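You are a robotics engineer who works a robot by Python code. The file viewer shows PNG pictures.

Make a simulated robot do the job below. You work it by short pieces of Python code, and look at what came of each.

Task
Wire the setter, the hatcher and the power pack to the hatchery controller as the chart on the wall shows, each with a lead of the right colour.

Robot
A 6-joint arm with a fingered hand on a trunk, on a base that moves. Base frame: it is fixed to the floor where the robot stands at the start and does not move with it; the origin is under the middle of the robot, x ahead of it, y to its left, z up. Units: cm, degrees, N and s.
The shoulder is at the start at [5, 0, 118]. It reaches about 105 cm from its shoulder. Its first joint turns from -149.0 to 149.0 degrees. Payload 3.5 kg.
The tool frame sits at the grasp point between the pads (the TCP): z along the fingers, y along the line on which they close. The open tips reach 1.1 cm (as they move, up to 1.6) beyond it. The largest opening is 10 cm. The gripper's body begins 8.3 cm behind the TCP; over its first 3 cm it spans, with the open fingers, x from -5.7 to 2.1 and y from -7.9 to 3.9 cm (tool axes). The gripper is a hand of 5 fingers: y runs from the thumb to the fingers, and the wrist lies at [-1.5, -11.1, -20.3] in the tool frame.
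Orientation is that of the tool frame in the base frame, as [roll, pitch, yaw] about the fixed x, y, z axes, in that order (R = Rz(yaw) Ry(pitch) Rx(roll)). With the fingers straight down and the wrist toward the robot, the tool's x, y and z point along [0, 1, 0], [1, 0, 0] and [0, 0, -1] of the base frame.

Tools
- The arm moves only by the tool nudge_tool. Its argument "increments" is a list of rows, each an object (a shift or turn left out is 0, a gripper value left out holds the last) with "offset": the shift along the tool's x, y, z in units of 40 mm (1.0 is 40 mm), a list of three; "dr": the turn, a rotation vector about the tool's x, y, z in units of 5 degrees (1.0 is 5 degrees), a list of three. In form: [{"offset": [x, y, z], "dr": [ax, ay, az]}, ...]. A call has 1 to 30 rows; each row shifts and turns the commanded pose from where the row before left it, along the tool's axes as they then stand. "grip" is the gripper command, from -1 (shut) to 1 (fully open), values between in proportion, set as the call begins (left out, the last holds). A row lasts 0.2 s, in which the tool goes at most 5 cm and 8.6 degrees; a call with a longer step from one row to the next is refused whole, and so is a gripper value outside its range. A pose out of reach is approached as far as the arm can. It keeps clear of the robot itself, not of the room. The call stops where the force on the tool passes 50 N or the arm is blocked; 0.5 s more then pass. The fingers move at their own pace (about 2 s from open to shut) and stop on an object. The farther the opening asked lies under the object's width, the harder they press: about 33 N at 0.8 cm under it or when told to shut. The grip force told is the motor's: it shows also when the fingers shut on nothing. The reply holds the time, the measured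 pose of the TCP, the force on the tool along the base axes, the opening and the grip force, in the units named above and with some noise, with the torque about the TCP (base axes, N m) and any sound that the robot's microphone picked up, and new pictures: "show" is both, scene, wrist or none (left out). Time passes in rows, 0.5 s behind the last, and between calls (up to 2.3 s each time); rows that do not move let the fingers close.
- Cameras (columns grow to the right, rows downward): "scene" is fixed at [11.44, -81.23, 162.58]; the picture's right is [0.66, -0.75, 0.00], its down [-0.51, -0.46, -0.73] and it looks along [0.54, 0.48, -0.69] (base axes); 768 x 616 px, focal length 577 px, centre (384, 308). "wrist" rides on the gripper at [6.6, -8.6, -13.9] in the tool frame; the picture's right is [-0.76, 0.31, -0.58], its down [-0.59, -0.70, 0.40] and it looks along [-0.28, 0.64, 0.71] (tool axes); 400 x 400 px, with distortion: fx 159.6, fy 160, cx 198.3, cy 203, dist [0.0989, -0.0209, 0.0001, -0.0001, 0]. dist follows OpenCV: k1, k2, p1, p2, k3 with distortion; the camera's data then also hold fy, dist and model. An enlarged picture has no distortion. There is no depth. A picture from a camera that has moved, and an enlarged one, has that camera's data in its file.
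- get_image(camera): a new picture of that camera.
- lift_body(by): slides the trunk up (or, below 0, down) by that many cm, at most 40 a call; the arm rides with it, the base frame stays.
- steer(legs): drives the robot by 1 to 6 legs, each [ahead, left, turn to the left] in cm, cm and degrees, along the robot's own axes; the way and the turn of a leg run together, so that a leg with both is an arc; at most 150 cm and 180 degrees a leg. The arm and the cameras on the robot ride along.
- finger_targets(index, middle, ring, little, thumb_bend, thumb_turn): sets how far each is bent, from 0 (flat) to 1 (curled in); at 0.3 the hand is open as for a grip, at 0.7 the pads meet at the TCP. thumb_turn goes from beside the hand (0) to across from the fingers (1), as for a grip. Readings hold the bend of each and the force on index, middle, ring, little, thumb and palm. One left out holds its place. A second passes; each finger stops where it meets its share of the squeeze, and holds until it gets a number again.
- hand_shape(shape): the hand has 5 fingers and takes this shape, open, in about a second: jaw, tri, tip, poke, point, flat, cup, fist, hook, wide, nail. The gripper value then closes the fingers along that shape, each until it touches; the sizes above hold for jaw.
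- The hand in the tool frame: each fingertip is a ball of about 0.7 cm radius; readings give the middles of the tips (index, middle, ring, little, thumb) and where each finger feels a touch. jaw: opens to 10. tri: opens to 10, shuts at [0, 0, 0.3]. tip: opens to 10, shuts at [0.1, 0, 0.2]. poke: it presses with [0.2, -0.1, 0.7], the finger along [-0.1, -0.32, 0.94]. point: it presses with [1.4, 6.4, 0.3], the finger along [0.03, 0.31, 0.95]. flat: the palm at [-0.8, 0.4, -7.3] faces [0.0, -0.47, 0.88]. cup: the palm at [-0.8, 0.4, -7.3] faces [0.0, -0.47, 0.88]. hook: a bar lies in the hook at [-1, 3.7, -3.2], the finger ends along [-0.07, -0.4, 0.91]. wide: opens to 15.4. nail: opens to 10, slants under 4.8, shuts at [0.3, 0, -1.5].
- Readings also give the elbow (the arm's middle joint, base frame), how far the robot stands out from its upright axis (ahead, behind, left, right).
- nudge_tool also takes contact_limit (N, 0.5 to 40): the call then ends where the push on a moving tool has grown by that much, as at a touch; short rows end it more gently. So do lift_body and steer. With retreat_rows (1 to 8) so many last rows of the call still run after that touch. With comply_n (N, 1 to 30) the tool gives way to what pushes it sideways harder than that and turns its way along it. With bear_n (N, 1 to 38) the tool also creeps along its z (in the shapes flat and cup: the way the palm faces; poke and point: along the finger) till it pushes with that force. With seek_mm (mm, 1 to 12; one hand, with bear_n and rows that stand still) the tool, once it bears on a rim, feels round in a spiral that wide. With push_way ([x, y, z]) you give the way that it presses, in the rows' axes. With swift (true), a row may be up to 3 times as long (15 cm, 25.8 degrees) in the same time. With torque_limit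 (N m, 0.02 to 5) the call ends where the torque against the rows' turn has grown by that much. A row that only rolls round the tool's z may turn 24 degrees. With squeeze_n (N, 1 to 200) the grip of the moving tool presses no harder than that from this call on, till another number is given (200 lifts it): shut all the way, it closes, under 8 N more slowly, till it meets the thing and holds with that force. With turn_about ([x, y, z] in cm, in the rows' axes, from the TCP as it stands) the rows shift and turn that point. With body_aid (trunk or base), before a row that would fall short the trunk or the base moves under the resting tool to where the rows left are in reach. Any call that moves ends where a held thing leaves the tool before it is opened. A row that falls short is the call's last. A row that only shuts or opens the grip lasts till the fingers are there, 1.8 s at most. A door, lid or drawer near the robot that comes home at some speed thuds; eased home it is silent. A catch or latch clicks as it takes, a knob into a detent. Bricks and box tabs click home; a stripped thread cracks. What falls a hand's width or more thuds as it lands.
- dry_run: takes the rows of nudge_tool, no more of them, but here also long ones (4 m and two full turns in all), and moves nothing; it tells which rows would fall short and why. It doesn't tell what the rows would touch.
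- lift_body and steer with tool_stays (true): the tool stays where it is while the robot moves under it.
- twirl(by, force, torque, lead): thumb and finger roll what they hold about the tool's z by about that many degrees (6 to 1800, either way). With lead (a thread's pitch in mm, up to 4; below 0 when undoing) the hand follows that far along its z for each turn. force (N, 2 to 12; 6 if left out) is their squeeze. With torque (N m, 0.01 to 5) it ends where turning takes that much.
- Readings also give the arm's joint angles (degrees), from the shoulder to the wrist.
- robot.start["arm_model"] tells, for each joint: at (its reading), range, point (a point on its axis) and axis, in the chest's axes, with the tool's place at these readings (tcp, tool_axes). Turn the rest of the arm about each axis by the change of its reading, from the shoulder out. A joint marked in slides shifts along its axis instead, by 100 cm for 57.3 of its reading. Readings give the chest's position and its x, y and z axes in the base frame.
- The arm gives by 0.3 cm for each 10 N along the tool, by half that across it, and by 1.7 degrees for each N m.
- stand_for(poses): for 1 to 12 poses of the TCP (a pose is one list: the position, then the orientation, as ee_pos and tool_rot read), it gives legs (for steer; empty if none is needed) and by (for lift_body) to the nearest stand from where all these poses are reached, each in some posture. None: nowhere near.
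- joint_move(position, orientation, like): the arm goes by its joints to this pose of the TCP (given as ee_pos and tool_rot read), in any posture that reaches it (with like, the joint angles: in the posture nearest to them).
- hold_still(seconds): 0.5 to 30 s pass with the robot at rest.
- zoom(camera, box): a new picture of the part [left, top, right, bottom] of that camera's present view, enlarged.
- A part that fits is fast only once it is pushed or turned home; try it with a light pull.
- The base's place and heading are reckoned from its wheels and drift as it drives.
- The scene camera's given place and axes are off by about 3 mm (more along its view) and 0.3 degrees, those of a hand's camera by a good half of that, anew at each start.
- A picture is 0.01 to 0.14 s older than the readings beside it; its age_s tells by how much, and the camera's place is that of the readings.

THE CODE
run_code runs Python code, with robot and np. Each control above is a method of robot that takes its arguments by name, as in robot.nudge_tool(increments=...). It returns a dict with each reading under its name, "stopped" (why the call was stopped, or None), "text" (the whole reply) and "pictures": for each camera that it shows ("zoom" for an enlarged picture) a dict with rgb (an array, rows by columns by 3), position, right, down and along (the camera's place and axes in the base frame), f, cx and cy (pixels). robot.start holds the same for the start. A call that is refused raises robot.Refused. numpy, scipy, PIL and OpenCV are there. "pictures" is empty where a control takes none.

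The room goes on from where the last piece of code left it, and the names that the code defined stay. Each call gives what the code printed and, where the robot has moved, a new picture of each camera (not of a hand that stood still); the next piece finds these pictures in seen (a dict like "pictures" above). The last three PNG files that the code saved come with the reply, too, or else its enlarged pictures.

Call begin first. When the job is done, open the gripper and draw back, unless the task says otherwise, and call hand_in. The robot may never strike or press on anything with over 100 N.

Request:
begin()

```text
The code runs in /workdir/runs/start0.
time_s: 0.0
ee_pos: [29.28, -54.06, 107.11]
tool_rot: [-180.0, -0.1, 90.1]
contact_force: [0.8, -0.4, 0.4]
moment: [0.0, 0.0, 0.02]
finger_gap: 10.02
gripper_force: 0.1
shape: jaw
bend: [0.3, 0.3, 0.3, 0.3, 0.3, 0.98]
finger forces: [0.1, 0.1, 0.1, 0.0, 0.0, 0.0]
fingertips: [[0.57, 5.55, 0.01], [-1.09, 5.67, 0.36], [-2.78, 5.73, 0.02], [-4.23, 5.37, -2.08], [0.02, -5.84, 0.27]]
joint angles: [76.6, 99.4, 0.0, 5.7, 35.8, -89.6, -73.7]
elbow: [15.88, -46.1, 125.52]
trunk travel left (down, up): [-67.5, 3.5]
robot x, y, heading: [0.26, -0.12, -0.4]
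stands out: [36.4, 31.0, 31.0, 60.4]
chest position: [-0.09, -0.02, 117.97]
chest axes: [[1.0, 0.0, 0.0002], [0.0, 1.0, 0.0007], [-0.0002, -0.0007, 1.0]]
at 0 s; pictures: scene, wrist
```

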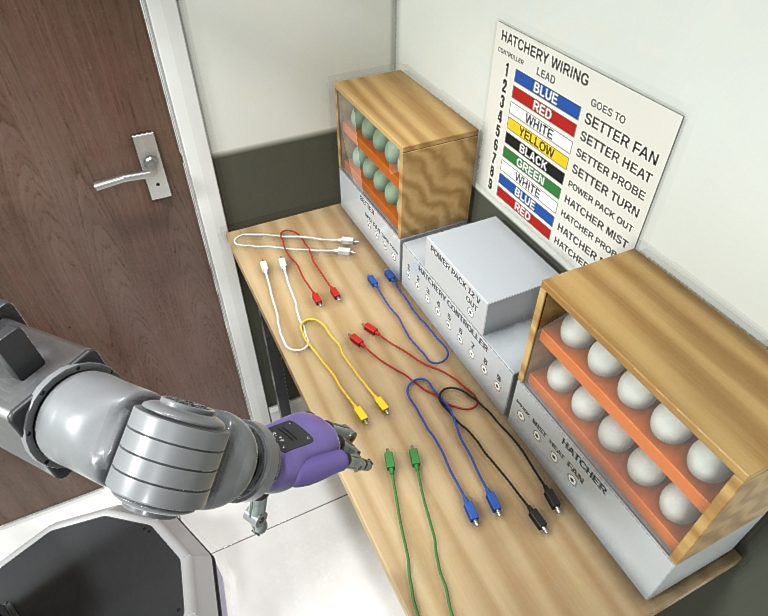

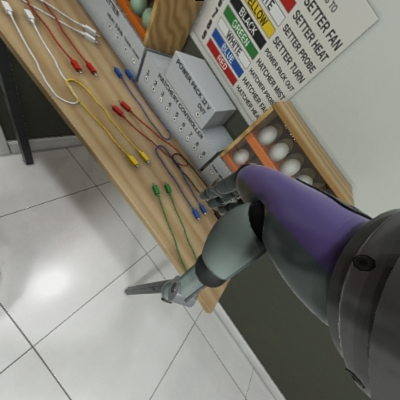

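```python
import json
from PIL import Image
s=robot.start
print({k:v for k,v in s.items() if k not in('pictures','text')})
for k,p in s['pictures'].items(): print(k,{a:b for a,b in p.items() if a!='rgb'})
r=robot.zoom(camera='scene',box=[470,10,700,280]); Image.fromarray(r['pictures']['zoom']['rgb']).save('a.png')
print(r['text'])
print({a:b for a,b in r['pictures']['zoom'].items() if a!='rgb'})
r=robot.zoom(camera='scene',box=[330,170,530,410]); Image.fromarray(r['pictures']['zoom']['rgb']).save('b.png')
r=robot.zoom(camera='scene',box=[440,370,640,550]); Image.fromarray(r['pictures']['zoom']['rgb']).save('c.png')
```

```text
{'stopped': None, 'time_s': 0.0, 'ee_pos': [29.28, -54.06, 107.11], 'tool_rot': [-180.0, -0.1, 90.1], 'contact_force': [0.8, -0.4, 0.4], 'moment': [0.0, 0.0, 0.02], 'finger_gap': 10.02, 'gripper_force': 0.1, 'shape': 'jaw', 'bend': [0.3, 0.3, 0.3, 0.3, 0.3, 0.98], 'finger forces': [0.1, 0.1, 0.1, 0.0, 0.0, 0.0], 'fingertips': [[0.57, 5.55, 0.01], [-1.09, 5.67, 0.36], [-2.78, 5.73, 0.02], [-4.23, 5.37, -2.08], [0.02, -5.84, 0.27]], 'joint angles': [76.6, 99.4, 0.0, 5.7, 35.8, -89.6, -73.7], 'elbow': [15.88, -46.1, 125.52], 'trunk travel left (down, up)': [-67.5, 3.5], 'robot x, y, heading': [0.26, -0.12, -0.4], 'stands out': [36.4, 31.0, 31.0, 60.4], 'chest position': [-0.09, -0.02, 117.97], 'chest axes': [[1.0, 0.0, 0.0002], [0.0, 1.0, 0.0007], [-0.0002, -0.0007, 1.0]], 'arm_model': {'at': [76.62, 99.42, 0.0, 5.69, 35.83, -89.62, -73.69], 'range': [[-147.0, 147.0], [38.0, 138.0], [0.0, 0.0], [0.0, 19.0], [-164.0, 164.0], [-115.0, 115.0], [-172.0, 172.0]], 'point': [[5.02, 0.07, -12.97], [5.03, 0.08, 0.03], [13.25, -34.47, 5.95], [15.97, -45.91, 7.9], [15.97, -45.91, 7.9], [18.26, -55.51, 9.55], [22.17, -55.51, 4.36]], 'axis': [[-0.0002, -0.0007, -1.0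], [-0.9728, -0.2315, 0.0004], [0.0, 0.0, 0.0], [0.2284, -0.9596, 0.1643], [0.2284, -0.9596, 0.1643], [-0.7666, -0.2813, -0.5772], [0.6016, -0.0005, -0.7988]], 'slides': [False, False, False, True, False, False, False], 'tcp': [29.37, -54.02, -10.75], 'tool_axes': [[-0.0001, 1.0, -0.0007], [1.0, 0.0001, -0.0003], [-0.0003, -0.0007, -1.0]]}}
scene {'position': array([ 11.44, -81.23, 162.58]), 'right': array([ 0.663 , -0.7486,  0.    ]), 'down': array([-0.5144, -0.4555, -0.7266]), 'along': array([ 0.544 ,  0.4817, -0.6871]), 'f': 577.0, 'cx': 384.0, 'cy': 308.0, 'age_s': 0.117}
wrist {'position': array([ 20.77, -47.78, 120.83]), 'right': array([ 0.3074, -0.7573,  0.5762]), 'down': array([-0.7041, -0.5883, -0.3977]), 'along': array([ 0.6402, -0.2835, -0.7141]), 'f': 159.6, 'cx': 198.3, 'cy': 203.0, 'fy': 160.0, 'dist': array([ 0.0989, -0.0209,  0.0001, -0.0001,  0.    ]), 'model': 'radial', 'age_s': 0.103}
2.28 times; it has an f, cx and cy of its own
{'position': array([ 11.44, -81.23, 162.58]), 'right': array([ 0.663 , -0.7486,  0.    ]), 'down': array([-0.5144, -0.4555, -0.7266]), 'along': array([ 0.544 ,  0.4817, -0.6871]), 'f': 1316.4, 'cx': -74.6, 'cy': 679.9, 'age_s': 0.117}
at 0 s; pictures: a.png, b.png, c.png
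```

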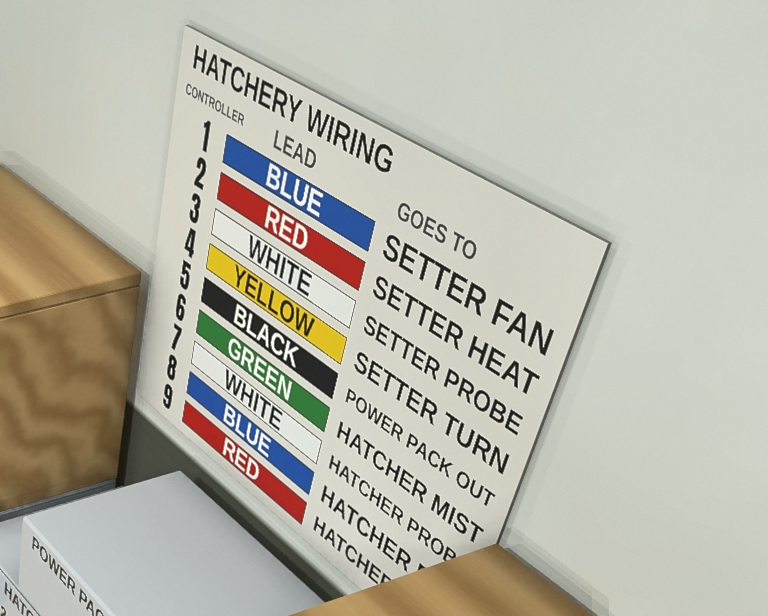

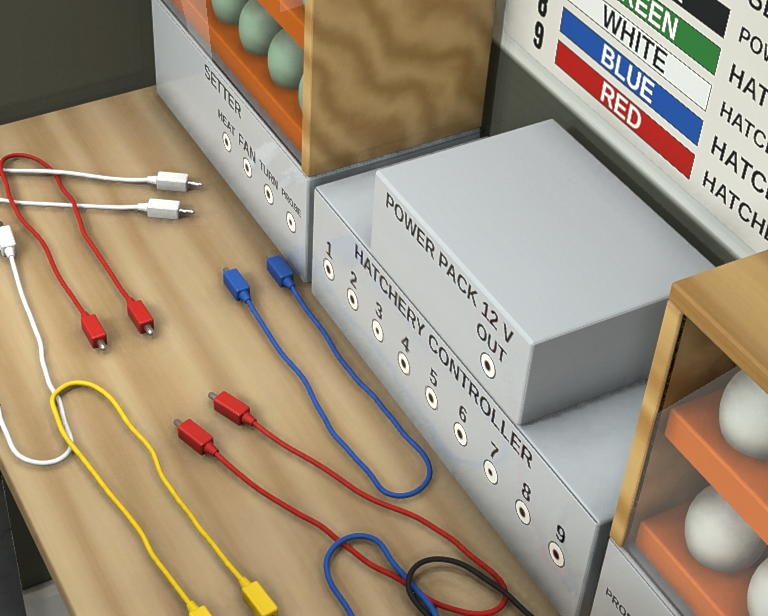

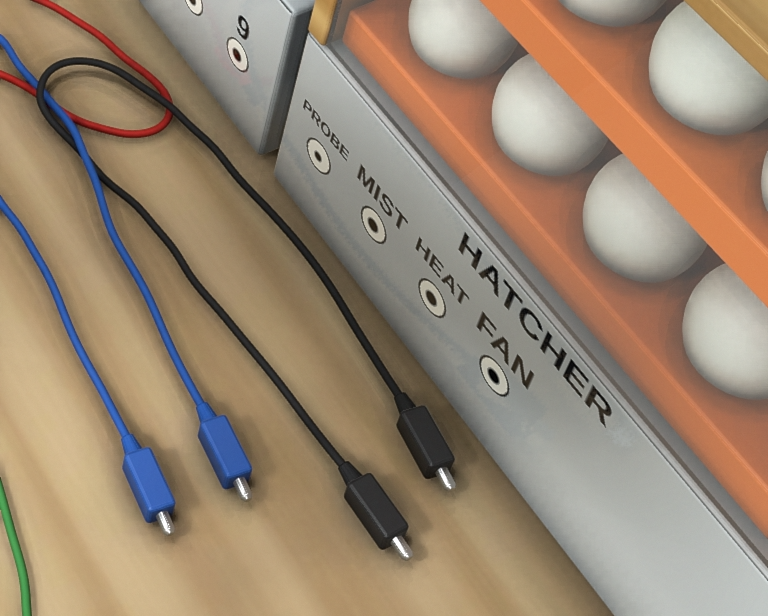

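```python
r=robot.zoom(camera='wrist',box=[185,0,385,130]); Image.fromarray(r['pictures']['zoom']['rgb']).save('a.png')
r=robot.zoom(camera='scene',box=[220,200,420,360]); Image.fromarray(r['pictures']['zoom']['rgb']).save('b.png')
r=robot.zoom(camera='scene',box=[330,370,580,616]); Image.fromarray(r['pictures']['zoom']['rgb']).save('c.png')
```

```text
at 0 s; pictures: a.png, b.png, c.png
```

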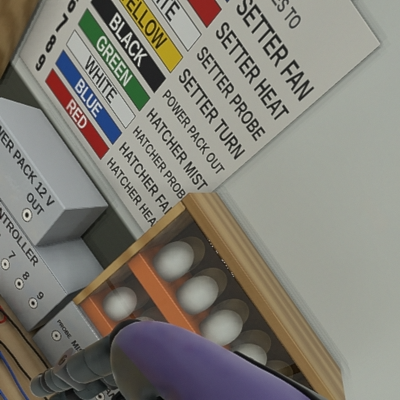

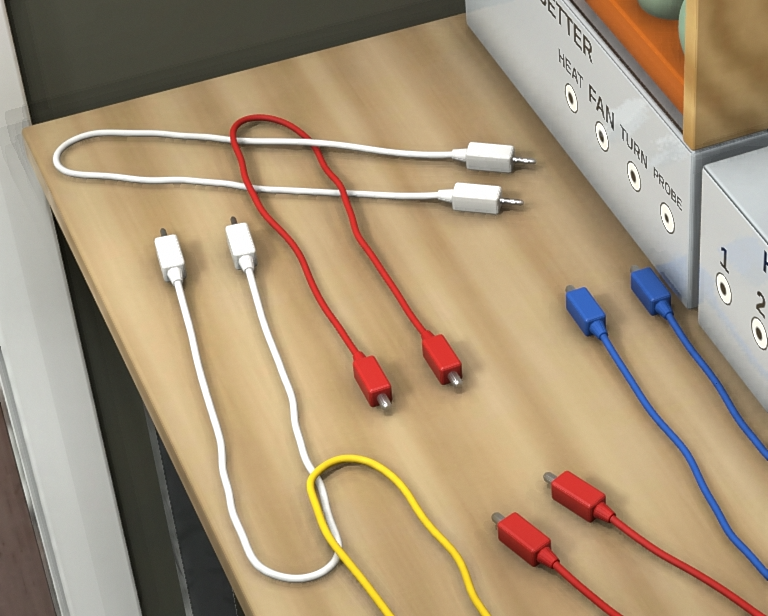

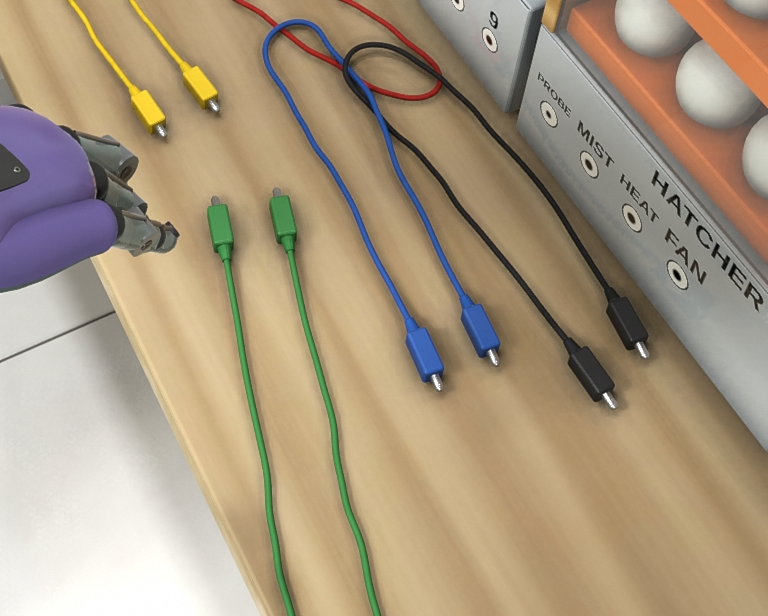

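```python
import cv2
from scipy.spatial.transform import Rotation as Rot
np.set_printoptions(precision=2,suppress=True,linewidth=150)
def ray(p,u,v):
    if 'dist' in p and p.get('dist') is not None:
        K=np.array([[p['f'],0,p['cx']],[0,p.get('fy',p['f']),p['cy']],[0,0,1.]])
        x,y=cv2.undistortPointsIter(np.array([[[u,v]]],float),K,np.array(p['dist'],float),None,None,(3,50,1e-9))[0,0]
    else:
        x=(u-p['cx'])/p['f']; y=(v-p['cy'])/p.get('fy',p['f'])
    d=np.array(p['right'])*x+np.array(p['down'])*y+np.array(p['along'])
    return np.array(p['position'],float),d/np.linalg.norm(d)
def proj(p,X):
    d=np.array(X,float)-p['position']
    z=d@p['along']; x=d@p['right']/z; y=d@p['down']/z
    if 'dist' in p and p.get('dist') is not None:
        k=p['dist']; r2=x*x+y*y; s=1+k[0]*r2+k[1]*r2*r2
        x,y=x*s,y*s
    return np.array([p['cx']+p['f']*x,p['cy']+p.get('fy',p['f'])*y]).T
def onplane(p,u,v,ax,val):
    o,d=ray(p,u,v); return o+d*(val-o[ax])/d[ax]
def tri(rays):
    A=np.zeros((3,3));b=np.zeros(3)
    for o,d in rays:
        M=np.eye(3)-np.outer(d,d);A+=M;b+=M@o
    X=np.linalg.solve(A,b)
    return X,[round(float(np.linalg.norm(np.cross(X-o,d))),2) for o,d in rays]
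def Z(cam,box,name=None):
    p=robot.zoom(camera=cam,box=[int(round(b)) for b in box])['pictures']['zoom']
    if name: Image.fromarray(p['rgb']).save(name)
    return p
zw1=Z('wrist',[130,60,230,160],'a.png')
zw2=Z('wrist',[130,150,230,250],'b.png')
zs1=Z('scene',[380,250,560,420],'c.png')
S0=robot.start['pictures']['scene'];W0=robot.start['pictures']['wrist']
for (a,b) in [((390,460),(156,189)),((415,457),(168,188)),((472,510),(196,213)),((360,413),(133,160)),((383,404),(144,156)),((318,298),(76,66)),((372,281),(118,73))]:
    print(tri([ray(S0,*a),ray(W0,*b)]))
```

```text
(array([ 48.95, -49.26,  83.16]), [0.05, 0.05])
(array([ 51.96, -51.85,  83.09]), [0.08, 0.08])
(array([ 50.92, -63.56,  82.71]), [0.03, 0.03])
(array([ 52.05, -39.94,  83.62]), [0.16, 0.16])
(array([ 56.63, -41.  ,  82.59]), [0.09, 0.09])
(array([ 68.64, -12.52,  81.54]), [0.31, 0.31])
(array([ 79.47, -17.82,  82.2 ]), [0.33, 0.33])
at 0 s; pictures: a.png, b.png, c.png
```

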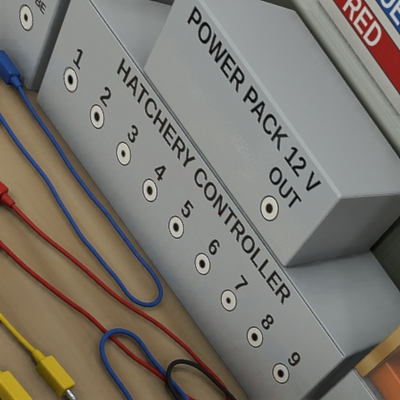

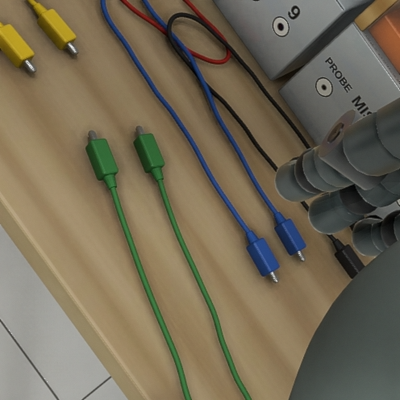

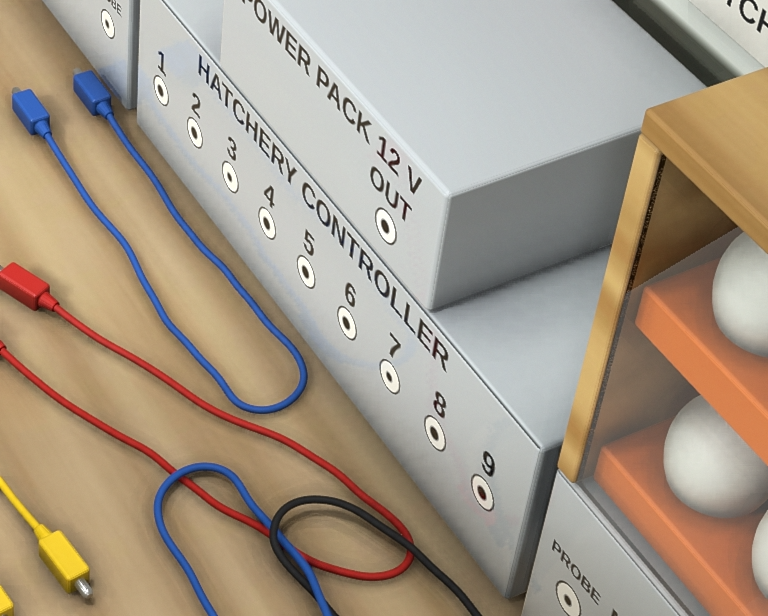

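```python
sw=[(70,79),(97,116),(123,153),(149,190),(176,227),(202,263),(228,299),(255,336),(281,373),(269,208)]
ss=[(161,91),(195,132),(230,177),(267,222),(306,271),(347,323),(389,376),(435,433),(483,493),(386,226)]
P=[]
for a,b in zip(sw,ss):
    X,e=tri([ray(zw1,*a),ray(zs1,*b)]);P.append(X);print(X,e)
P=np.array(P)
d=P[0]-P[8];print(np.linalg.norm(d)/8,np.degrees(np.arctan2(d[1],d[0])))
def topview(p,z,x0,x1,y0,y1,s=8):
    xs=np.arange(x1,x0,-1/s);ys=np.arange(y1,y0,-1/s)
    X,Y=np.meshgrid(xs,ys,indexing='ij')
    uv=proj(p,np.stack([X.ravel(),Y.ravel(),np.full(X.size,z)],1)).reshape(*X.shape,2).astype(np.float32)
    return cv2.remap(p['rgb'],uv[...,0],uv[...,1],cv2.INTER_CUBIC)
Image.fromarray(topview(S0,82.3,15,115,-105,25)).save('a.png')
```

```text
[ 82.28 -25.32  86.37] [0.21, 0.21]
[ 80.72 -29.05  86.46] [0.24, 0.24]
[ 79.11 -32.76  86.48] [0.21, 0.21]
[ 77.64 -36.4   86.45] [0.24, 0.24]
[ 75.96 -40.18  86.58] [0.23, 0.23]
[ 74.42 -43.85  86.6 ] [0.16, 0.16]
[ 72.84 -47.5   86.67] [0.14, 0.14]
[ 71.25 -51.25  86.74] [0.13, 0.13]
[ 69.73 -54.95  86.7 ] [0.12, 0.12]
[ 73.76 -45.68  94.9 ] [0.2, 0.2]
4.023117086825046 67.04467610590028
at 0 s; pictures: a.png
```

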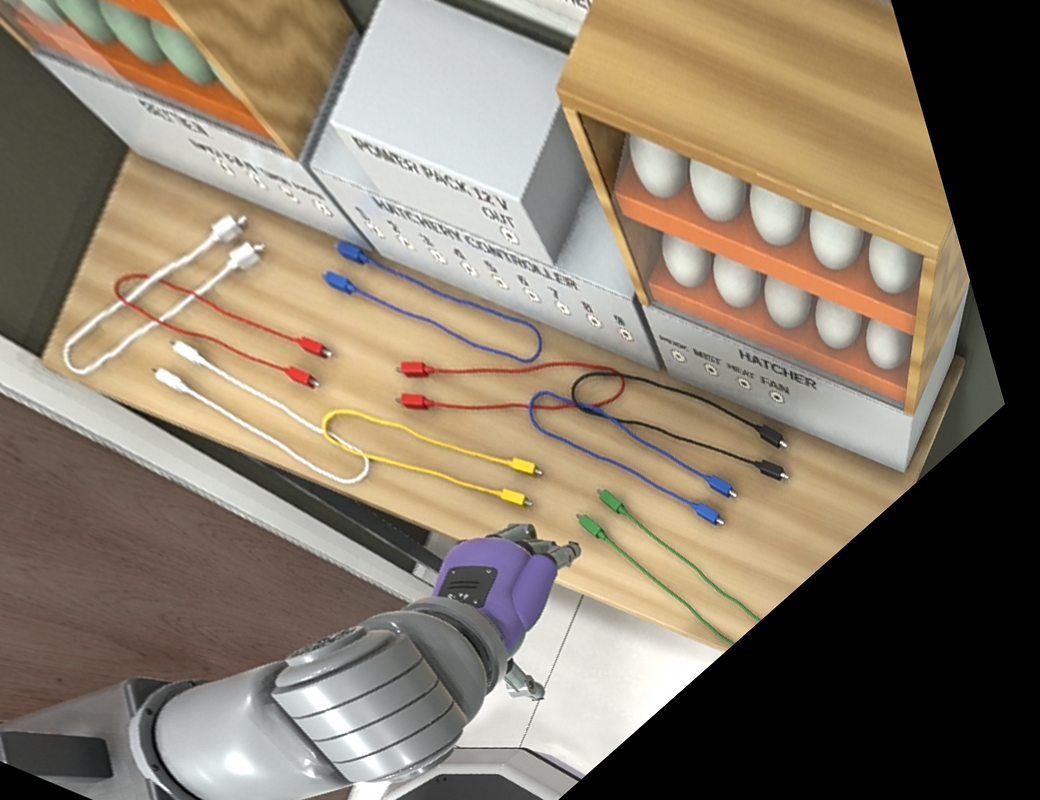

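```python
for sh in ['tip','nail']:
    r=robot.hand_shape(shape=sh); print(sh,r['fingertips'],r['finger_gap'],r['bend'])
    for g in [-0.2,-0.5,-0.7]:
        r=robot.nudge_tool(increments=[{}],grip=g); print(g,r['fingertips'],r['finger_gap'],r['bend'])
    Z('scene',[230,390,410,550],sh+'.png')
print(r['text'])
Z('wrist',[100,120,320,340],'c.png');
```

```text
tip [[0.12, 5.47, 0.04], [-0.92, -1.16, -3.0], [-2.39, -1.48, -3.44], [-3.52, -1.42, -4.03], [0.02, -5.84, 0.27]] 9.97 [0.3, 0.9, 0.9, 0.91, 0.29, 0.98]
-0.2 [[0.0, 2.65, 0.37], [-0.8, -1.14, -3.23], [-2.41, -1.51, -4.08], [-3.45, -1.57, -4.9], [-0.03, -2.81, 0.29]] 3.35 [0.52, 0.91, 0.94, 0.96, 0.54, 1.0]
-0.5 [[-0.01, 1.87, 0.41], [-0.92, -1.29, -3.2], [-2.3, -1.61, -4.1], [-3.29, -1.52, -4.89], [0.04, -2.02, 0.21]] 2.26 [0.58, 0.91, 0.93, 0.96, 0.6, 1.0]
-0.7 [[0.14, 1.47, 0.32], [-0.92, -1.29, -3.2], [-2.3, -1.61, -4.1], [-3.3, -1.63, -4.93], [-0.04, -1.46, 0.28]] 2.08 [0.64, 0.91, 0.94, 0.96, 0.64, 1.0]
nail [[0.1, 5.48, 0.05], [-0.92, -1.29, -3.2], [-2.3, -1.61, -4.1], [-3.3, -1.63, -4.93], [-0.03, -5.74, 0.28]] 9.91 [0.31, 0.91, 0.94, 0.96, 0.3, 0.99]
-0.2 [[0.19, 2.69, -1.37], [-0.91, -1.13, -3.22], [-2.27, -1.65, -4.06], [-3.3, -1.63, -4.93], [0.2, -2.74, -1.43]] 3.93 [0.65, 0.91, 0.94, 0.96, 0.44, 1.0]
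-0.5 [[0.3, 2.04, -1.41], [-0.89, -1.05, -3.3], [-2.38, -1.74, -4.13], [-3.34, -1.64, -4.95], [0.13, -1.98, -1.51]] 2.5 [0.71, 0.91, 0.94, 0.96, 0.48, 1.0]
-0.7 [[0.34, 1.52, -1.49], [-0.86, -1.19, -3.22], [-2.33, -1.49, -4.17], [-3.33, -1.6, -4.87], [0.22, -1.42, -1.56]] 1.53 [0.74, 0.91, 0.93, 0.96, 0.48, 1.0]
time_s: 19.1
ee_pos: [29.5, -54.08, 107.23]
tool_rot: [-180.0, -0.2, 90.1]
contact_force: [1.1, 0.0, -0.2]
mean force: [-0.28, -0.01, 0.0]
moment: [-0.04, 0.02, -0.05]
finger_gap: 1.53
gripper_force: 0.0
shape: nail
bend: [0.74, 0.91, 0.93, 0.96, 0.48, 1.0]
finger forces: [0.0, 0.0, 0.0, 0.0, 0.0, 0.1]
fingertips: [[0.34, 1.52, -1.49], [-0.86, -1.19, -3.22], [-2.33, -1.49, -4.17], [-3.33, -1.6, -4.87], [0.22, -1.42, -1.56]]
joint angles: [76.6, 99.5, 0.0, 5.7, 35.9, -89.7, -73.6]
elbow: [15.98, -45.8, 125.77]
joints allow a turn about the tool's z of: [170.0, 0.0]
trunk travel left (down, up): [-67.5, 3.5]
robot x, y, heading: [0.26, -0.12, -0.4]
stands out: [35.2, 31.0, 31.0, 60.4]
chest position: [-0.09, -0.02, 117.97]
chest axes: [[1.0, 0.0, 0.0002], [0.0, 1.0, 0.0007], [-0.0002, -0.0007, 1.0]]
at 19 s; pictures: scene, wrist, tip.png, nail.png, c.png
```

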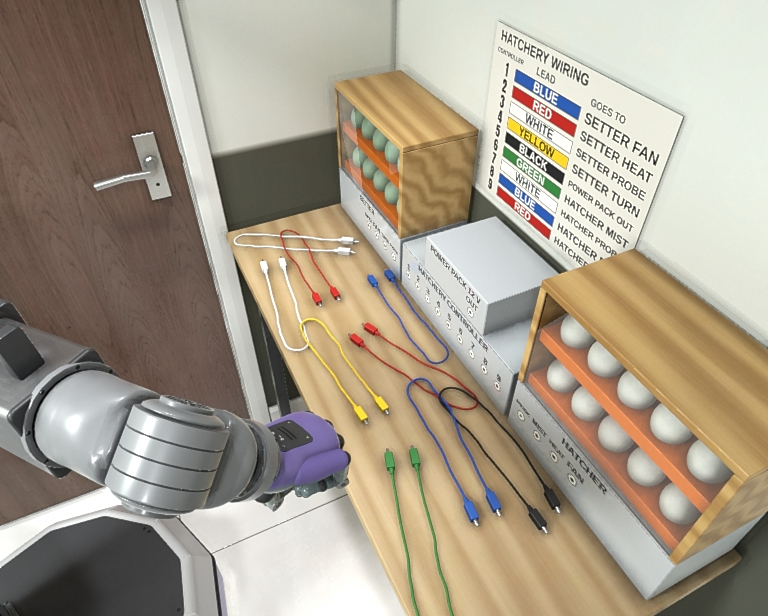

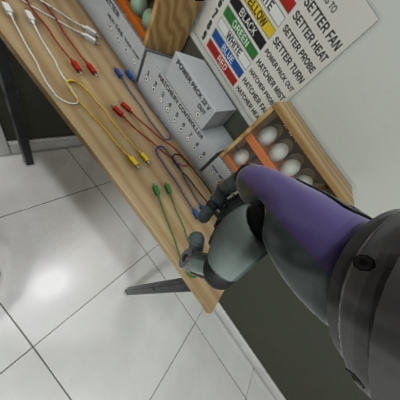

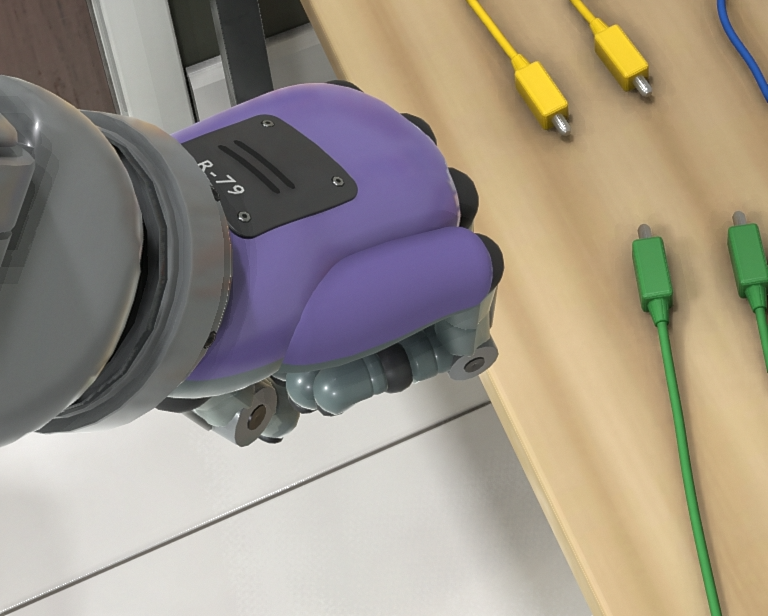

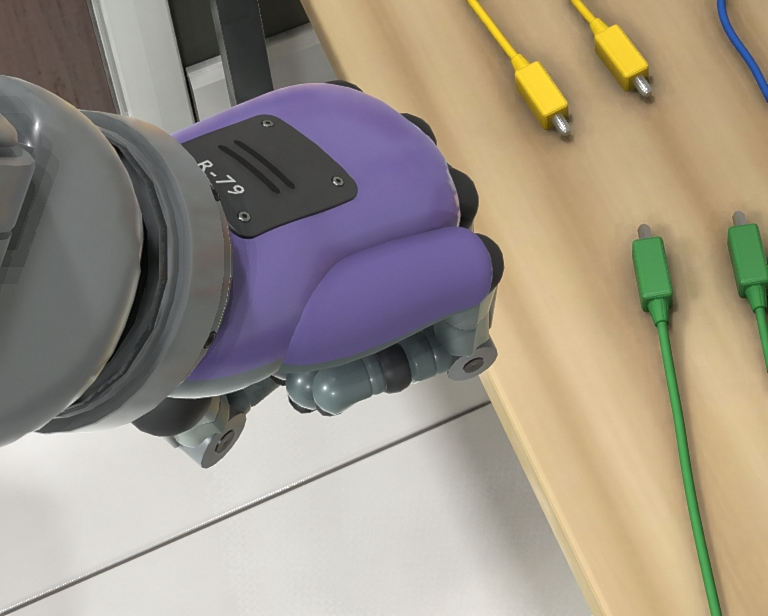

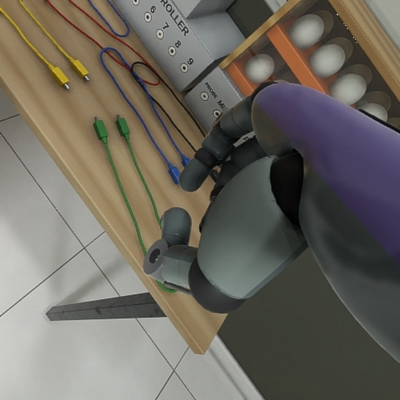

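```python
am=robot.start['arm_model']
ang=np.radians(67.04-90)
TA=np.array([np.cos(ang),np.sin(ang),0]);TB=np.array([-np.sin(ang),np.cos(ang),0]);UP=np.array([0,0,1.])
TR=np.stack([TA,TB,UP],1); TO=np.array([76.0,-40.15,0])
def toT(X): return (np.array(X,float)-TO)@TR
def toB(X): return np.array(X,float)@TR.T+TO
def onT(p,u,v,ax,val):
    o,d=ray(p,u,v);o=toT(o);d=d@TR;return o+d*(val-o[ax])/d[ax]
print('door bottom',onT(S0,2,525,2,0),onT(S0,100,490,2,0))
print('wall/skirting',onT(S0,290,402,2,0),onT(W0,10,155,2,0),onT(W0,80,146,2,0))
print('table edge',[onT(S0,u,v,2,82) for u,v in [(228,233),(338,204),(340,470),(405,612),(738,553)]])
print('setter top',[onT(S0,u,v,0,0) for u,v in [(336,82),(401,149),(341,203),(400,280)]])
print('hatcher top',[onT(S0,u,v,0,0) for u,v in [(543,279),(739,479),(510,418),(645,600)]])
print('pp',[onT(S0,u,v,0,0) for u,v in [(426,238),(487,303),(482,335),(403,243),(513,372)]])
print('robot',toT([0,0,0]),'cam',toT(S0['position']))
def topT(p,z,a0,a1,b0,b1,s=10,grid=True):
    xs=np.arange(a1,a0,-1/s);ys=np.arange(b1,b0,-1/s)
    X,Y=np.meshgrid(xs,ys,indexing='ij')
    uv=proj(p,toB(np.stack([X.ravel(),Y.ravel(),np.full(X.size,z)],1))).reshape(*X.shape,2).astype(np.float32)
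    im=cv2.remap(p['rgb'],uv[...,0],uv[...,1],cv2.INTER_CUBIC)
    if grid: im=gridT(im,a0,a1,b0,b1,s)
    return im
def gridT(im,a0,a1,b0,b1,s,st=None):
    im=np.ascontiguousarray(im); st=st or (10 if b1-b0>45 else 5 if b1-b0>16 else 2)
    for a in np.arange(np.ceil(a0/st)*st,a1,st):
        for b in np.arange(np.ceil(b0/st)*st,b1,st):
            cv2.drawMarker(im,(int(round((b1-b)*s)),int(round((a1-a)*s))),(0,255,255),cv2.MARKER_CROSS,5,1)
        cv2.putText(im,'%d'%a,(2,int((a1-a)*s)+4),0,0.45,(255,0,255),1)
    for b in np.arange(np.ceil(b0/st)*st,b1,st): cv2.putText(im,'%d'%b,(int((b1-b)*s)-8,12),0,0.45,(255,0,255),1)
    return im
def mosaic(z=82.5,a0=-36,a1=8,b0=-60,b1=56,s=11,name='map.png',n=4):
    ims=[];ed=np.linspace(b1,b0,n+1)
    for hi,lo in zip(ed[:-1],ed[1:]):
        uv=proj(S0,toB([[a,b,z] for a in(a0,a1) for b in(lo,hi)]))
        bx=[max(uv[:,0].min(),0),max(uv[:,1].min(),0),min(uv[:,0].max(),768),min(uv[:,1].max(),616)]
        ims.append(topT(Z('scene',bx),z,a0,a1,lo,hi,s,False))
    im=gridT(np.concatenate(ims,1),a0,a1,b0,b1,s); Image.fromarray(im).save(name); return im
mosaic();
Z('scene',[390,360,500,430],'a.png');
```

```text
door bottom [-110.43   56.79    0.  ] [-83.27  56.25   0.  ]
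wall/skirting [-19.65  63.12   0.  ] [-29.2   53.87  -0.  ] [ 5.42 53.8   0.  ]
table edge [array([-28.81,  52.94,  82.  ]), array([-0.77, 53.17, 82.  ]), array([-28.85, -16.49,  82.  ]), array([-29.12, -39.41,  82.  ]), array([ 16.55, -52.63,  82.  ])]
setter top [array([  0.  ,  51.66, 113.19]), array([  0.  ,  20.91, 112.38]), array([ 0.  , 53.03, 82.16]), array([ 0.  , 20.03, 82.26])]
hatcher top [array([  0.  , -20.22, 113.59]), array([  0.  , -51.49, 112.38]), array([  0.  , -20.56,  83.56]), array([  0.  , -51.83,  82.43])]
pp [array([ 0.  , 10.26, 99.85]), array([  0.  ,  -9.79, 100.56]), array([ 0.  , -9.88, 93.37]), array([ 0.  , 19.13, 92.7 ]), array([  0.  , -18.8 ,  93.41])]
robot [-85.64   7.32   0.  ] cam [-43.42 -63.01 162.58]
at 19 s; pictures: map.png, a.png
```

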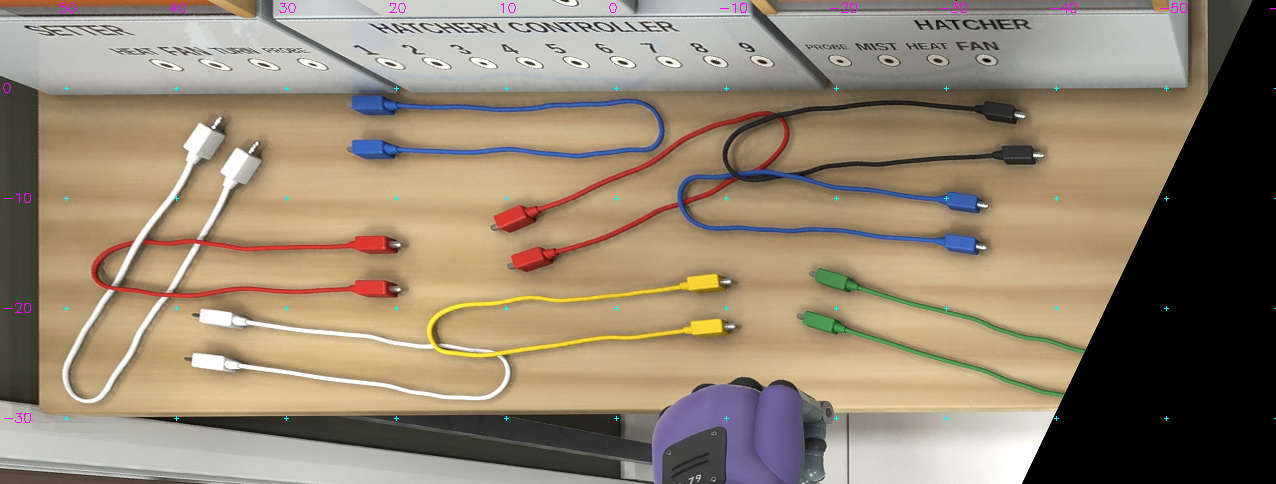

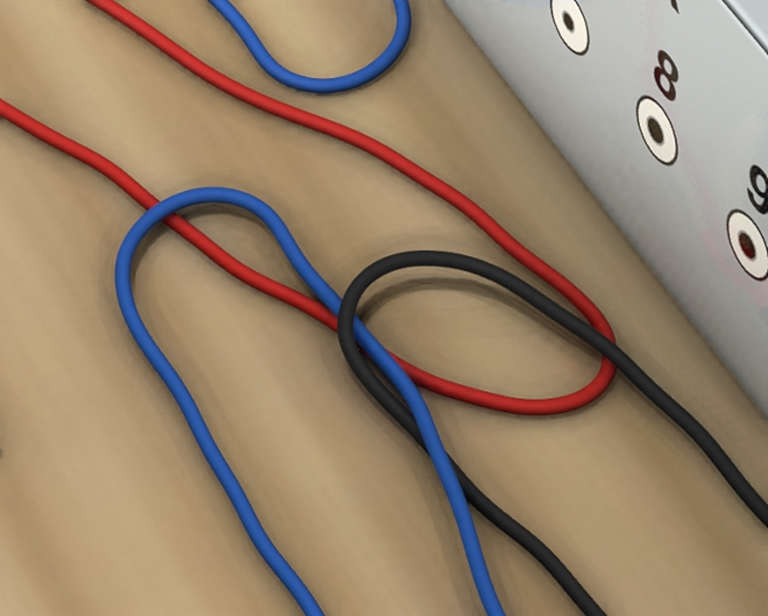

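```python
q0=np.array(am['at']);AX=np.array(am['axis']);PT=np.array(am['point']);RNG=np.array(am['range'])
M0=np.eye(4);M0[:3,:3]=Rot.from_matrix(np.array(am['tool_axes']).T).as_matrix();M0[:3,3]=am['tcp']
def fk(q,full=False):
    T=np.eye(4);Ts=[]
    for i in range(7):
        if i==2: Ts.append(T);continue
        E=np.eye(4);dq=np.radians(q[i]-q0[i]);a=AX[i]/np.linalg.norm(AX[i])
        if i==3: E[:3,3]=a*dq*100
        else:
            R=Rot.from_rotvec(a*dq).as_matrix();E[:3,:3]=R;E[:3,3]=PT[i]-R@PT[i]
        T=T@E;Ts.append(T)
    return (T@M0,Ts) if full else T@M0
WOFF=M0[:3,:3].T@(PT[5]-M0[:3,3]);print('wrist off',WOFF)
IDX=[0,1,3,4,5,6]
def ik(pB,RB,q,chest=None):
    cp,cR=chest or CH
    p=cR.T@(pB-cp);R=cR.T@RB;q=np.array(q,float)
    for it in range(60):
        T,Ts=fk(q,True)
        e=np.r_[(p-T[:3,3])/30,Rot.from_matrix(R@T[:3,:3].T).as_rotvec()]
        if np.linalg.norm(e)<1e-4:break
        J=[]
        for i in IDX:
            a=Ts[i][:3,:3]@AX[i];o=Ts[i][:3,:3]@PT[i]+Ts[i][:3,3]
            J.append(np.r_[a*100/30,0,0,0] if i==3 else np.r_[np.cross(a,T[:3,3]-o)/30,a])
        J=np.array(J).T
        dq=np.linalg.solve(J.T@J+1e-4*np.eye(6),J.T@e);dq*=min(1,0.3/np.abs(dq).max())
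        q[IDX]+=np.degrees(dq)
    return q
R00=np.diag([1.,-1,-1])
def RT(psi,th=0,ph=0): return (Rot.from_euler('z',psi,degrees=True)*Rot.from_euler('x',ph,degrees=True)*Rot.from_euler('y',-th,degrees=True)).as_matrix()@R00
def angs(R):
    z,x,y=Rot.from_matrix(R@R00).as_euler('ZXY',degrees=True)
    if z<-120:z+=360
    return np.array([z,-y,x])
def upd(r):
    global L,CH
    L=r;CH=(np.array(r['chest position']),np.array(r['chest axes']).T);return r
def cur():
    R=TR.T@Rot.from_euler('xyz',L['tool_rot'],degrees=True).as_matrix();return toT(L['ee_pos']),R
for i in range(5):
    r=upd(robot.hold_still(seconds=0.5));p=robot.get_image(camera='wrist')['pictures']['wrist'];print(r['ee_pos'],r['tool_rot'],r['contact_force'],r['mean force'],p['position'],p['along'].tolist())
print(cur()[0],angs(cur()[1]))
q=np.array(L['joint angles'])
for pos in [(-20,-20,90),(-20,10,90),(-3,36,87),(-3,-35,87)]:
    qq=q.copy();print(pos)
    for ps in [113,90,45,0,-45,-90]:
        qq=ik(toB(pos),TR@RT(ps,30),qq);print('  ',ps,qq.round(0))
    qq=q.copy()
    for ps in [135,180,210]:
        qq=ik(toB(pos),TR@RT(ps,0),qq);print('  ',ps,qq.round(0))
```

```text
wrist off [ -1.5  -11.12 -20.3 ]
[29.5, -54.08, 107.24] [-180.0, -0.2, 90.1] [-1.3, -0.2, -0.8] [-0.37, -0.34, 0.34] [ 20.77 -47.73 120.88] [0.6404, -0.283, -0.7141]
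[29.5, -54.08, 107.24] [-180.0, -0.2, 90.1] [0.3, 0.7, -1.2] [-0.19, -0.05, 0.18] [ 20.77 -47.73 120.88] [0.6404, -0.283, -0.7141]
[29.5, -54.08, 107.23] [-180.0, -0.2, 90.1] [-0.1, 0.1, 1.5] [-0.03, -0.14, -0.23] [ 20.77 -47.73 120.88] [0.6404, -0.283, -0.7141]
[29.5, -54.09, 107.24] [-180.0, -0.2, 90.1] [0.1, -0.3, -0.3] [0.23, -0.05, -0.11] [ 20.77 -47.73 120.88] [0.6403, -0.283, -0.7141]
[29.5, -54.09, 107.24] [-180.0, -0.2, 90.1] [0.8, -0.7, -0.3] [-0.03, -0.28, -0.1] [ 20.77 -47.73 120.88] [0.6404, -0.283, -0.7141]
[-37.38 -30.97 107.24] [113.06   0.2    0.  ]
(-20, -20, 90)
   113 [ 62.  81.   0.  14.  46. -87. -56.]
   90 [ 62.  80.   0.  10.  47. -71. -41.]
   45 [ 56.  78.   0.   4.  26. -37.   7.]
   0 [ 43.  78.   0.   3. -38. -45.  99.]
   -45 [ 35.  80.   0.   9. -47. -82. 141.]
   -90 [  37.   81.    0.   16.  -35. -112.  172.]
   135 [ 58.  83.   0.  11.  37. -79. -86.]
   180 [  56.   84.    0.   15.   31. -104. -121.]
   210 [  52.   84.    0.   17.   20. -116. -146.]
(-20, 10, 90)
   113 [ 37.  79.   0.   6.  47. -69. -41.]
   90 [ 35.  78.   0.   2.  42. -50. -22.]
   45 [ 22.  76.   0.  -1. -17. -32.  66.]
   0 [ 10.  78.   0.   2. -47. -67. 129.]
   -45 [   8.   80.    0.    9.  -41. -102.  160.]
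   -90 [  13.   81.    0.   15.  -21. -123.  195.]
   135 [ 32.  82.   0.   4.  33. -62. -64.]
   180 [  32.   83.    0.    9.   36.  -90. -102.]
   210 [  30.   84.    0.   12.   30. -106. -124.]
(-3, 36, 87)
   113 [ 14.  79.   0.  15.  42. -52. -22.]
   90 [ 10.  78.   0.  13.  25. -37.   8.]
   45 [ -0.  78.   0.  12. -36. -44.  97.]
   0 [ -7.  80.   0.  17. -47. -80. 139.]
   -45 [  -6.   81.    0.   24.  -36. -111.  170.]
   -90 [  -0.   82.    0.   29.   -9. -127.  211.]
   135 [  9.  82.   0.  15.  23. -51. -41.]
   180 [ 12.  82.   0.  19.  37. -77. -86.]
   210 [  11.   83.    0.   23.   35.  -95. -109.]
(-3, -35, 87)
   113 [ 62.  81.   0.  27.  46. -88. -56.]
   90 [ 63.  81.   0.  23.  47. -72. -41.]
   45 [ 59.  79.   0.  17.  28. -39.   4.]
   0 [ 49.  79.   0.  16. -33. -42.  91.]
   -45 [ 43.  80.   0.  21. -47. -77. 135.]
   -90 [  43.   82.    0.   28.  -38. -109.  166.]
   135 [ 60.  83.   0.  24.  37. -80. -88.]
   180 [  58.   84.    0.   28.   31. -105. -122.]
   210 [  55.   84.    0.   30.   18. -116. -149.]
at 22 s; pictures: scene, wrist
```

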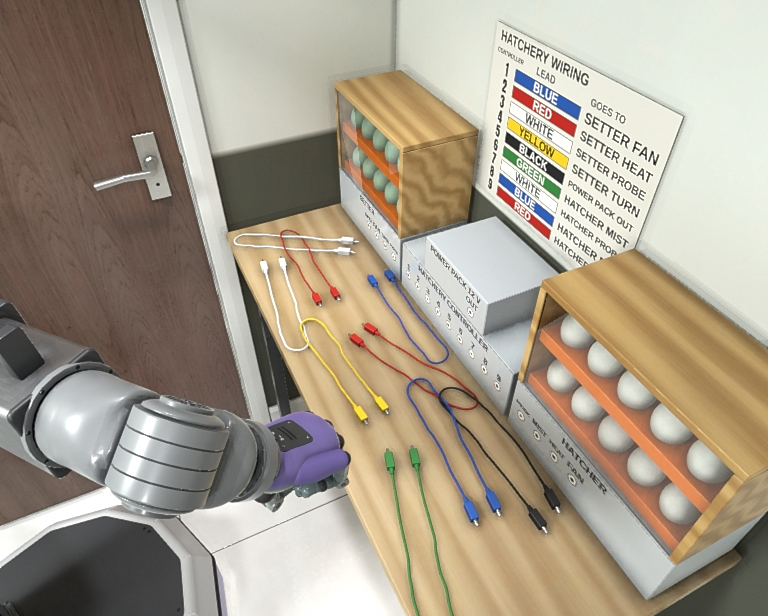

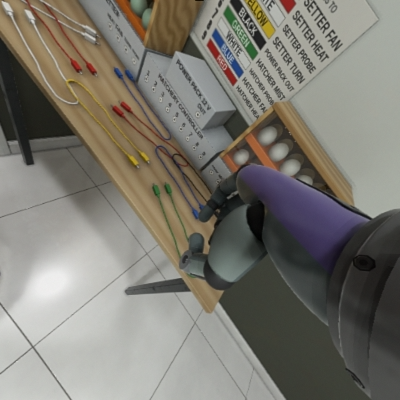

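```python
GOFF=np.array([0.05,0,0.3]); ZT=82.0
SPH=[((0.3,2.6,-1.8),0.9),((0.6,3.4,-4),1.1),((1,2,-7.5),1.5),((0,-3,-2),1.1),((0.3,-4,-4.5),1.4),((0.3,-3.5,-8),2.0),
     ((-1.1,2.0,-2.4),0.9),((-2.8,2.0,-2.9),0.9),((-4.3,1.5,-3.8),0.9),((-4.3,1,-7.5),1.6),((-1.7,-2,-10),4.1),((-1.6,-6.5,-14.5),4.4),
     ((6.6,-8.6,-13.9),2.2),(tuple(WOFF),6.3)]
BOX=[('table',(-29,-53,70),(18,53,ZT)),('setter',(0,20,70),(18,53,113.5)),('ctrl',(0,-19.3,70),(18,19.3,93)),('pp',(0,-10,70),(18,10.3,101)),('hatcher',(0,-52,70),(18,-20,113.5)),('wall',(-200,54,0),(50,90,250)),('back',(18,-200,0),(50,90,250))]
def clear(G,R):
    p=G-R@GOFF;best=(99,'')
    pts=[(p+R@np.array(c),r,i) for i,(c,r) in enumerate(SPH)]
    w=p+R@WOFF;sh=toT(CH[0]+CH[1]@PT[1])
    pts+=[(w+(sh-w)*t,6,'arm') for t in(0.15,0.3,0.45)]
    for c,r,i in pts:
        for n,lo,hi in BOX:
            d=np.linalg.norm(np.maximum(np.maximum(np.array(lo)-c,c-np.array(hi)),0))-r
            if d<best[0]:best=(round(d,1),n,i)
    return best
def curG():
    p,R=cur();return p+R@GOFF,angs(R)
def st(tag=''):
    G,a=curG();print(tag,'G',G,'ang',a.round(1),'F',(np.array(L.get('mean force') or L['contact_force'])@TR).round(1),'gap',L['finger_gap'],'gf',L['gripper_force'],'ff',L['finger forces'][0],L['finger forces'][4],'q',np.round(L['joint angles']).astype(int).tolist(),'STOP '+str(L['stopped']) if L['stopped'] else '',[l for l in L['text'].split('\n') if 'sound' in l or 'heard' in l or 'short' in l])
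def path(wps,step=2.5,astep=6,start=None):
    G,a=start or curG();out=[(G,RT(*a))]
    for w in wps:
        G2=np.array(w[0],float);a2=np.array(list(w[1])+[0]*(3-len(w[1])),float) if len(w)>1 and w[1] is not None else a
        n=max(1,int(np.ceil(max(np.linalg.norm(G2-G)/step,np.linalg.norm(a2-a)/astep))))
        for t in np.arange(1,n+1)/n: out.append((G+(G2-G)*t,RT(*(a+(a2-a)*t))))
        G,a=G2,a2
    return out
def check(ps,verbose=False):
    q=np.array(L['joint angles']);worst=(99,);bad=[];qs=[]
    for G,R in ps[1:]:
        q=ik(toB(G-R@GOFF),TR@R,q);qs.append(q)
        c=clear(G,R)
        if c[0]<worst[0]:worst=c
        if any(q[i]<RNG[i,0]+(0.2 if i==3 else 2) or q[i]>RNG[i,1]-(0.2 if i==3 else 2) for i in IDX): bad.append((G.round(1).tolist(),q.round(1).tolist()))
    qs=np.array(qs)
    if verbose: print('clear',worst,'qmin',qs.min(0).round(1),'qmax',qs.max(0).round(1),'minpitch',np.abs(qs[:,5]).min().round(0))
    return worst,bad
def rows(ps):
    out=[]
    for (G,R),(G2,R2) in zip(ps[:-1],ps[1:]):
        d=(G2-R2@GOFF)-(G-R@GOFF)
        out.append({'offset':(R.T@d/4).tolist(),'dr':(np.degrees(Rot.from_matrix(R.T@R2).as_rotvec())/5).tolist()})
    return out
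def go(*wps,step=2.5,astep=6,minc=0.0,quiet=False,**kw):
    ps=path(wps,step,astep);w,bad=check(ps)
    if bad: raise Exception('reach %s'%bad[:1]+str(bad[-1:]))
    if w[0]<minc: raise Exception('clearance %s'%(w,))
    rs=rows(ps)
    for i in range(0,len(rs),30):
        upd(robot.nudge_tool(increments=rs[i:i+30],**kw))
        if L['stopped']:break
    if not quiet or L['stopped']: st('go')
    return L['stopped']
def rel(d,n=1,still=0,**kw):
    R=cur()[1];o=(R.T@np.array(d,float)/4/n).tolist()
    upd(robot.nudge_tool(increments=[{'offset':o}]*n+[{}]*still,**kw));return L['stopped']
def grip(g,n=1,**kw): upd(robot.nudge_tool(increments=[{}]*n,grip=g,**kw))
def W(): return robot.get_image(camera='wrist')['pictures']['wrist']
def zoomat(cam,X,half,name=None):
    p=S0 if cam=='scene' else W()
    u,v=proj(p,toB(X));k=1.247 if cam=='scene' else 1
    mx,my=(768,616) if cam=='scene' else (400,400)
    u=np.clip(u,half*k,mx-half*k);v=np.clip(v,half,my-half)
    return Z(cam,[u-half*k,v-half,u+half*k,v+half],name)
def sv(p,name,k=2):
    im=p['rgb'] if isinstance(p,dict) else p
    Image.fromarray(cv2.resize(im,None,fx=k,fy=k,interpolation=cv2.INTER_CUBIC)).save(name)
upd(robot.hand_shape(shape='tip'));grip(-0.2)
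go(((-25,-24,100),(90,20)),((-21.2,-18.8,88),(76,30)))
p=zoomat('wrist',(-19.5,-19,82.5),40);sv(p,'a.png')
zoomat('scene',curG()[0]+[-5,-3,8],110,'b.png');
```

```text
go G [-21.24 -18.8   87.98] ang [75.9 29.8  0. ] F [ 0.5  0.2 -0.4] gap 3.79 gf 0.1 ff 0.1 0.0 q [61, 78, 0, 7, 46, -58, -32]  []
at 28 s; pictures: scene, wrist, a.png, b.png
```

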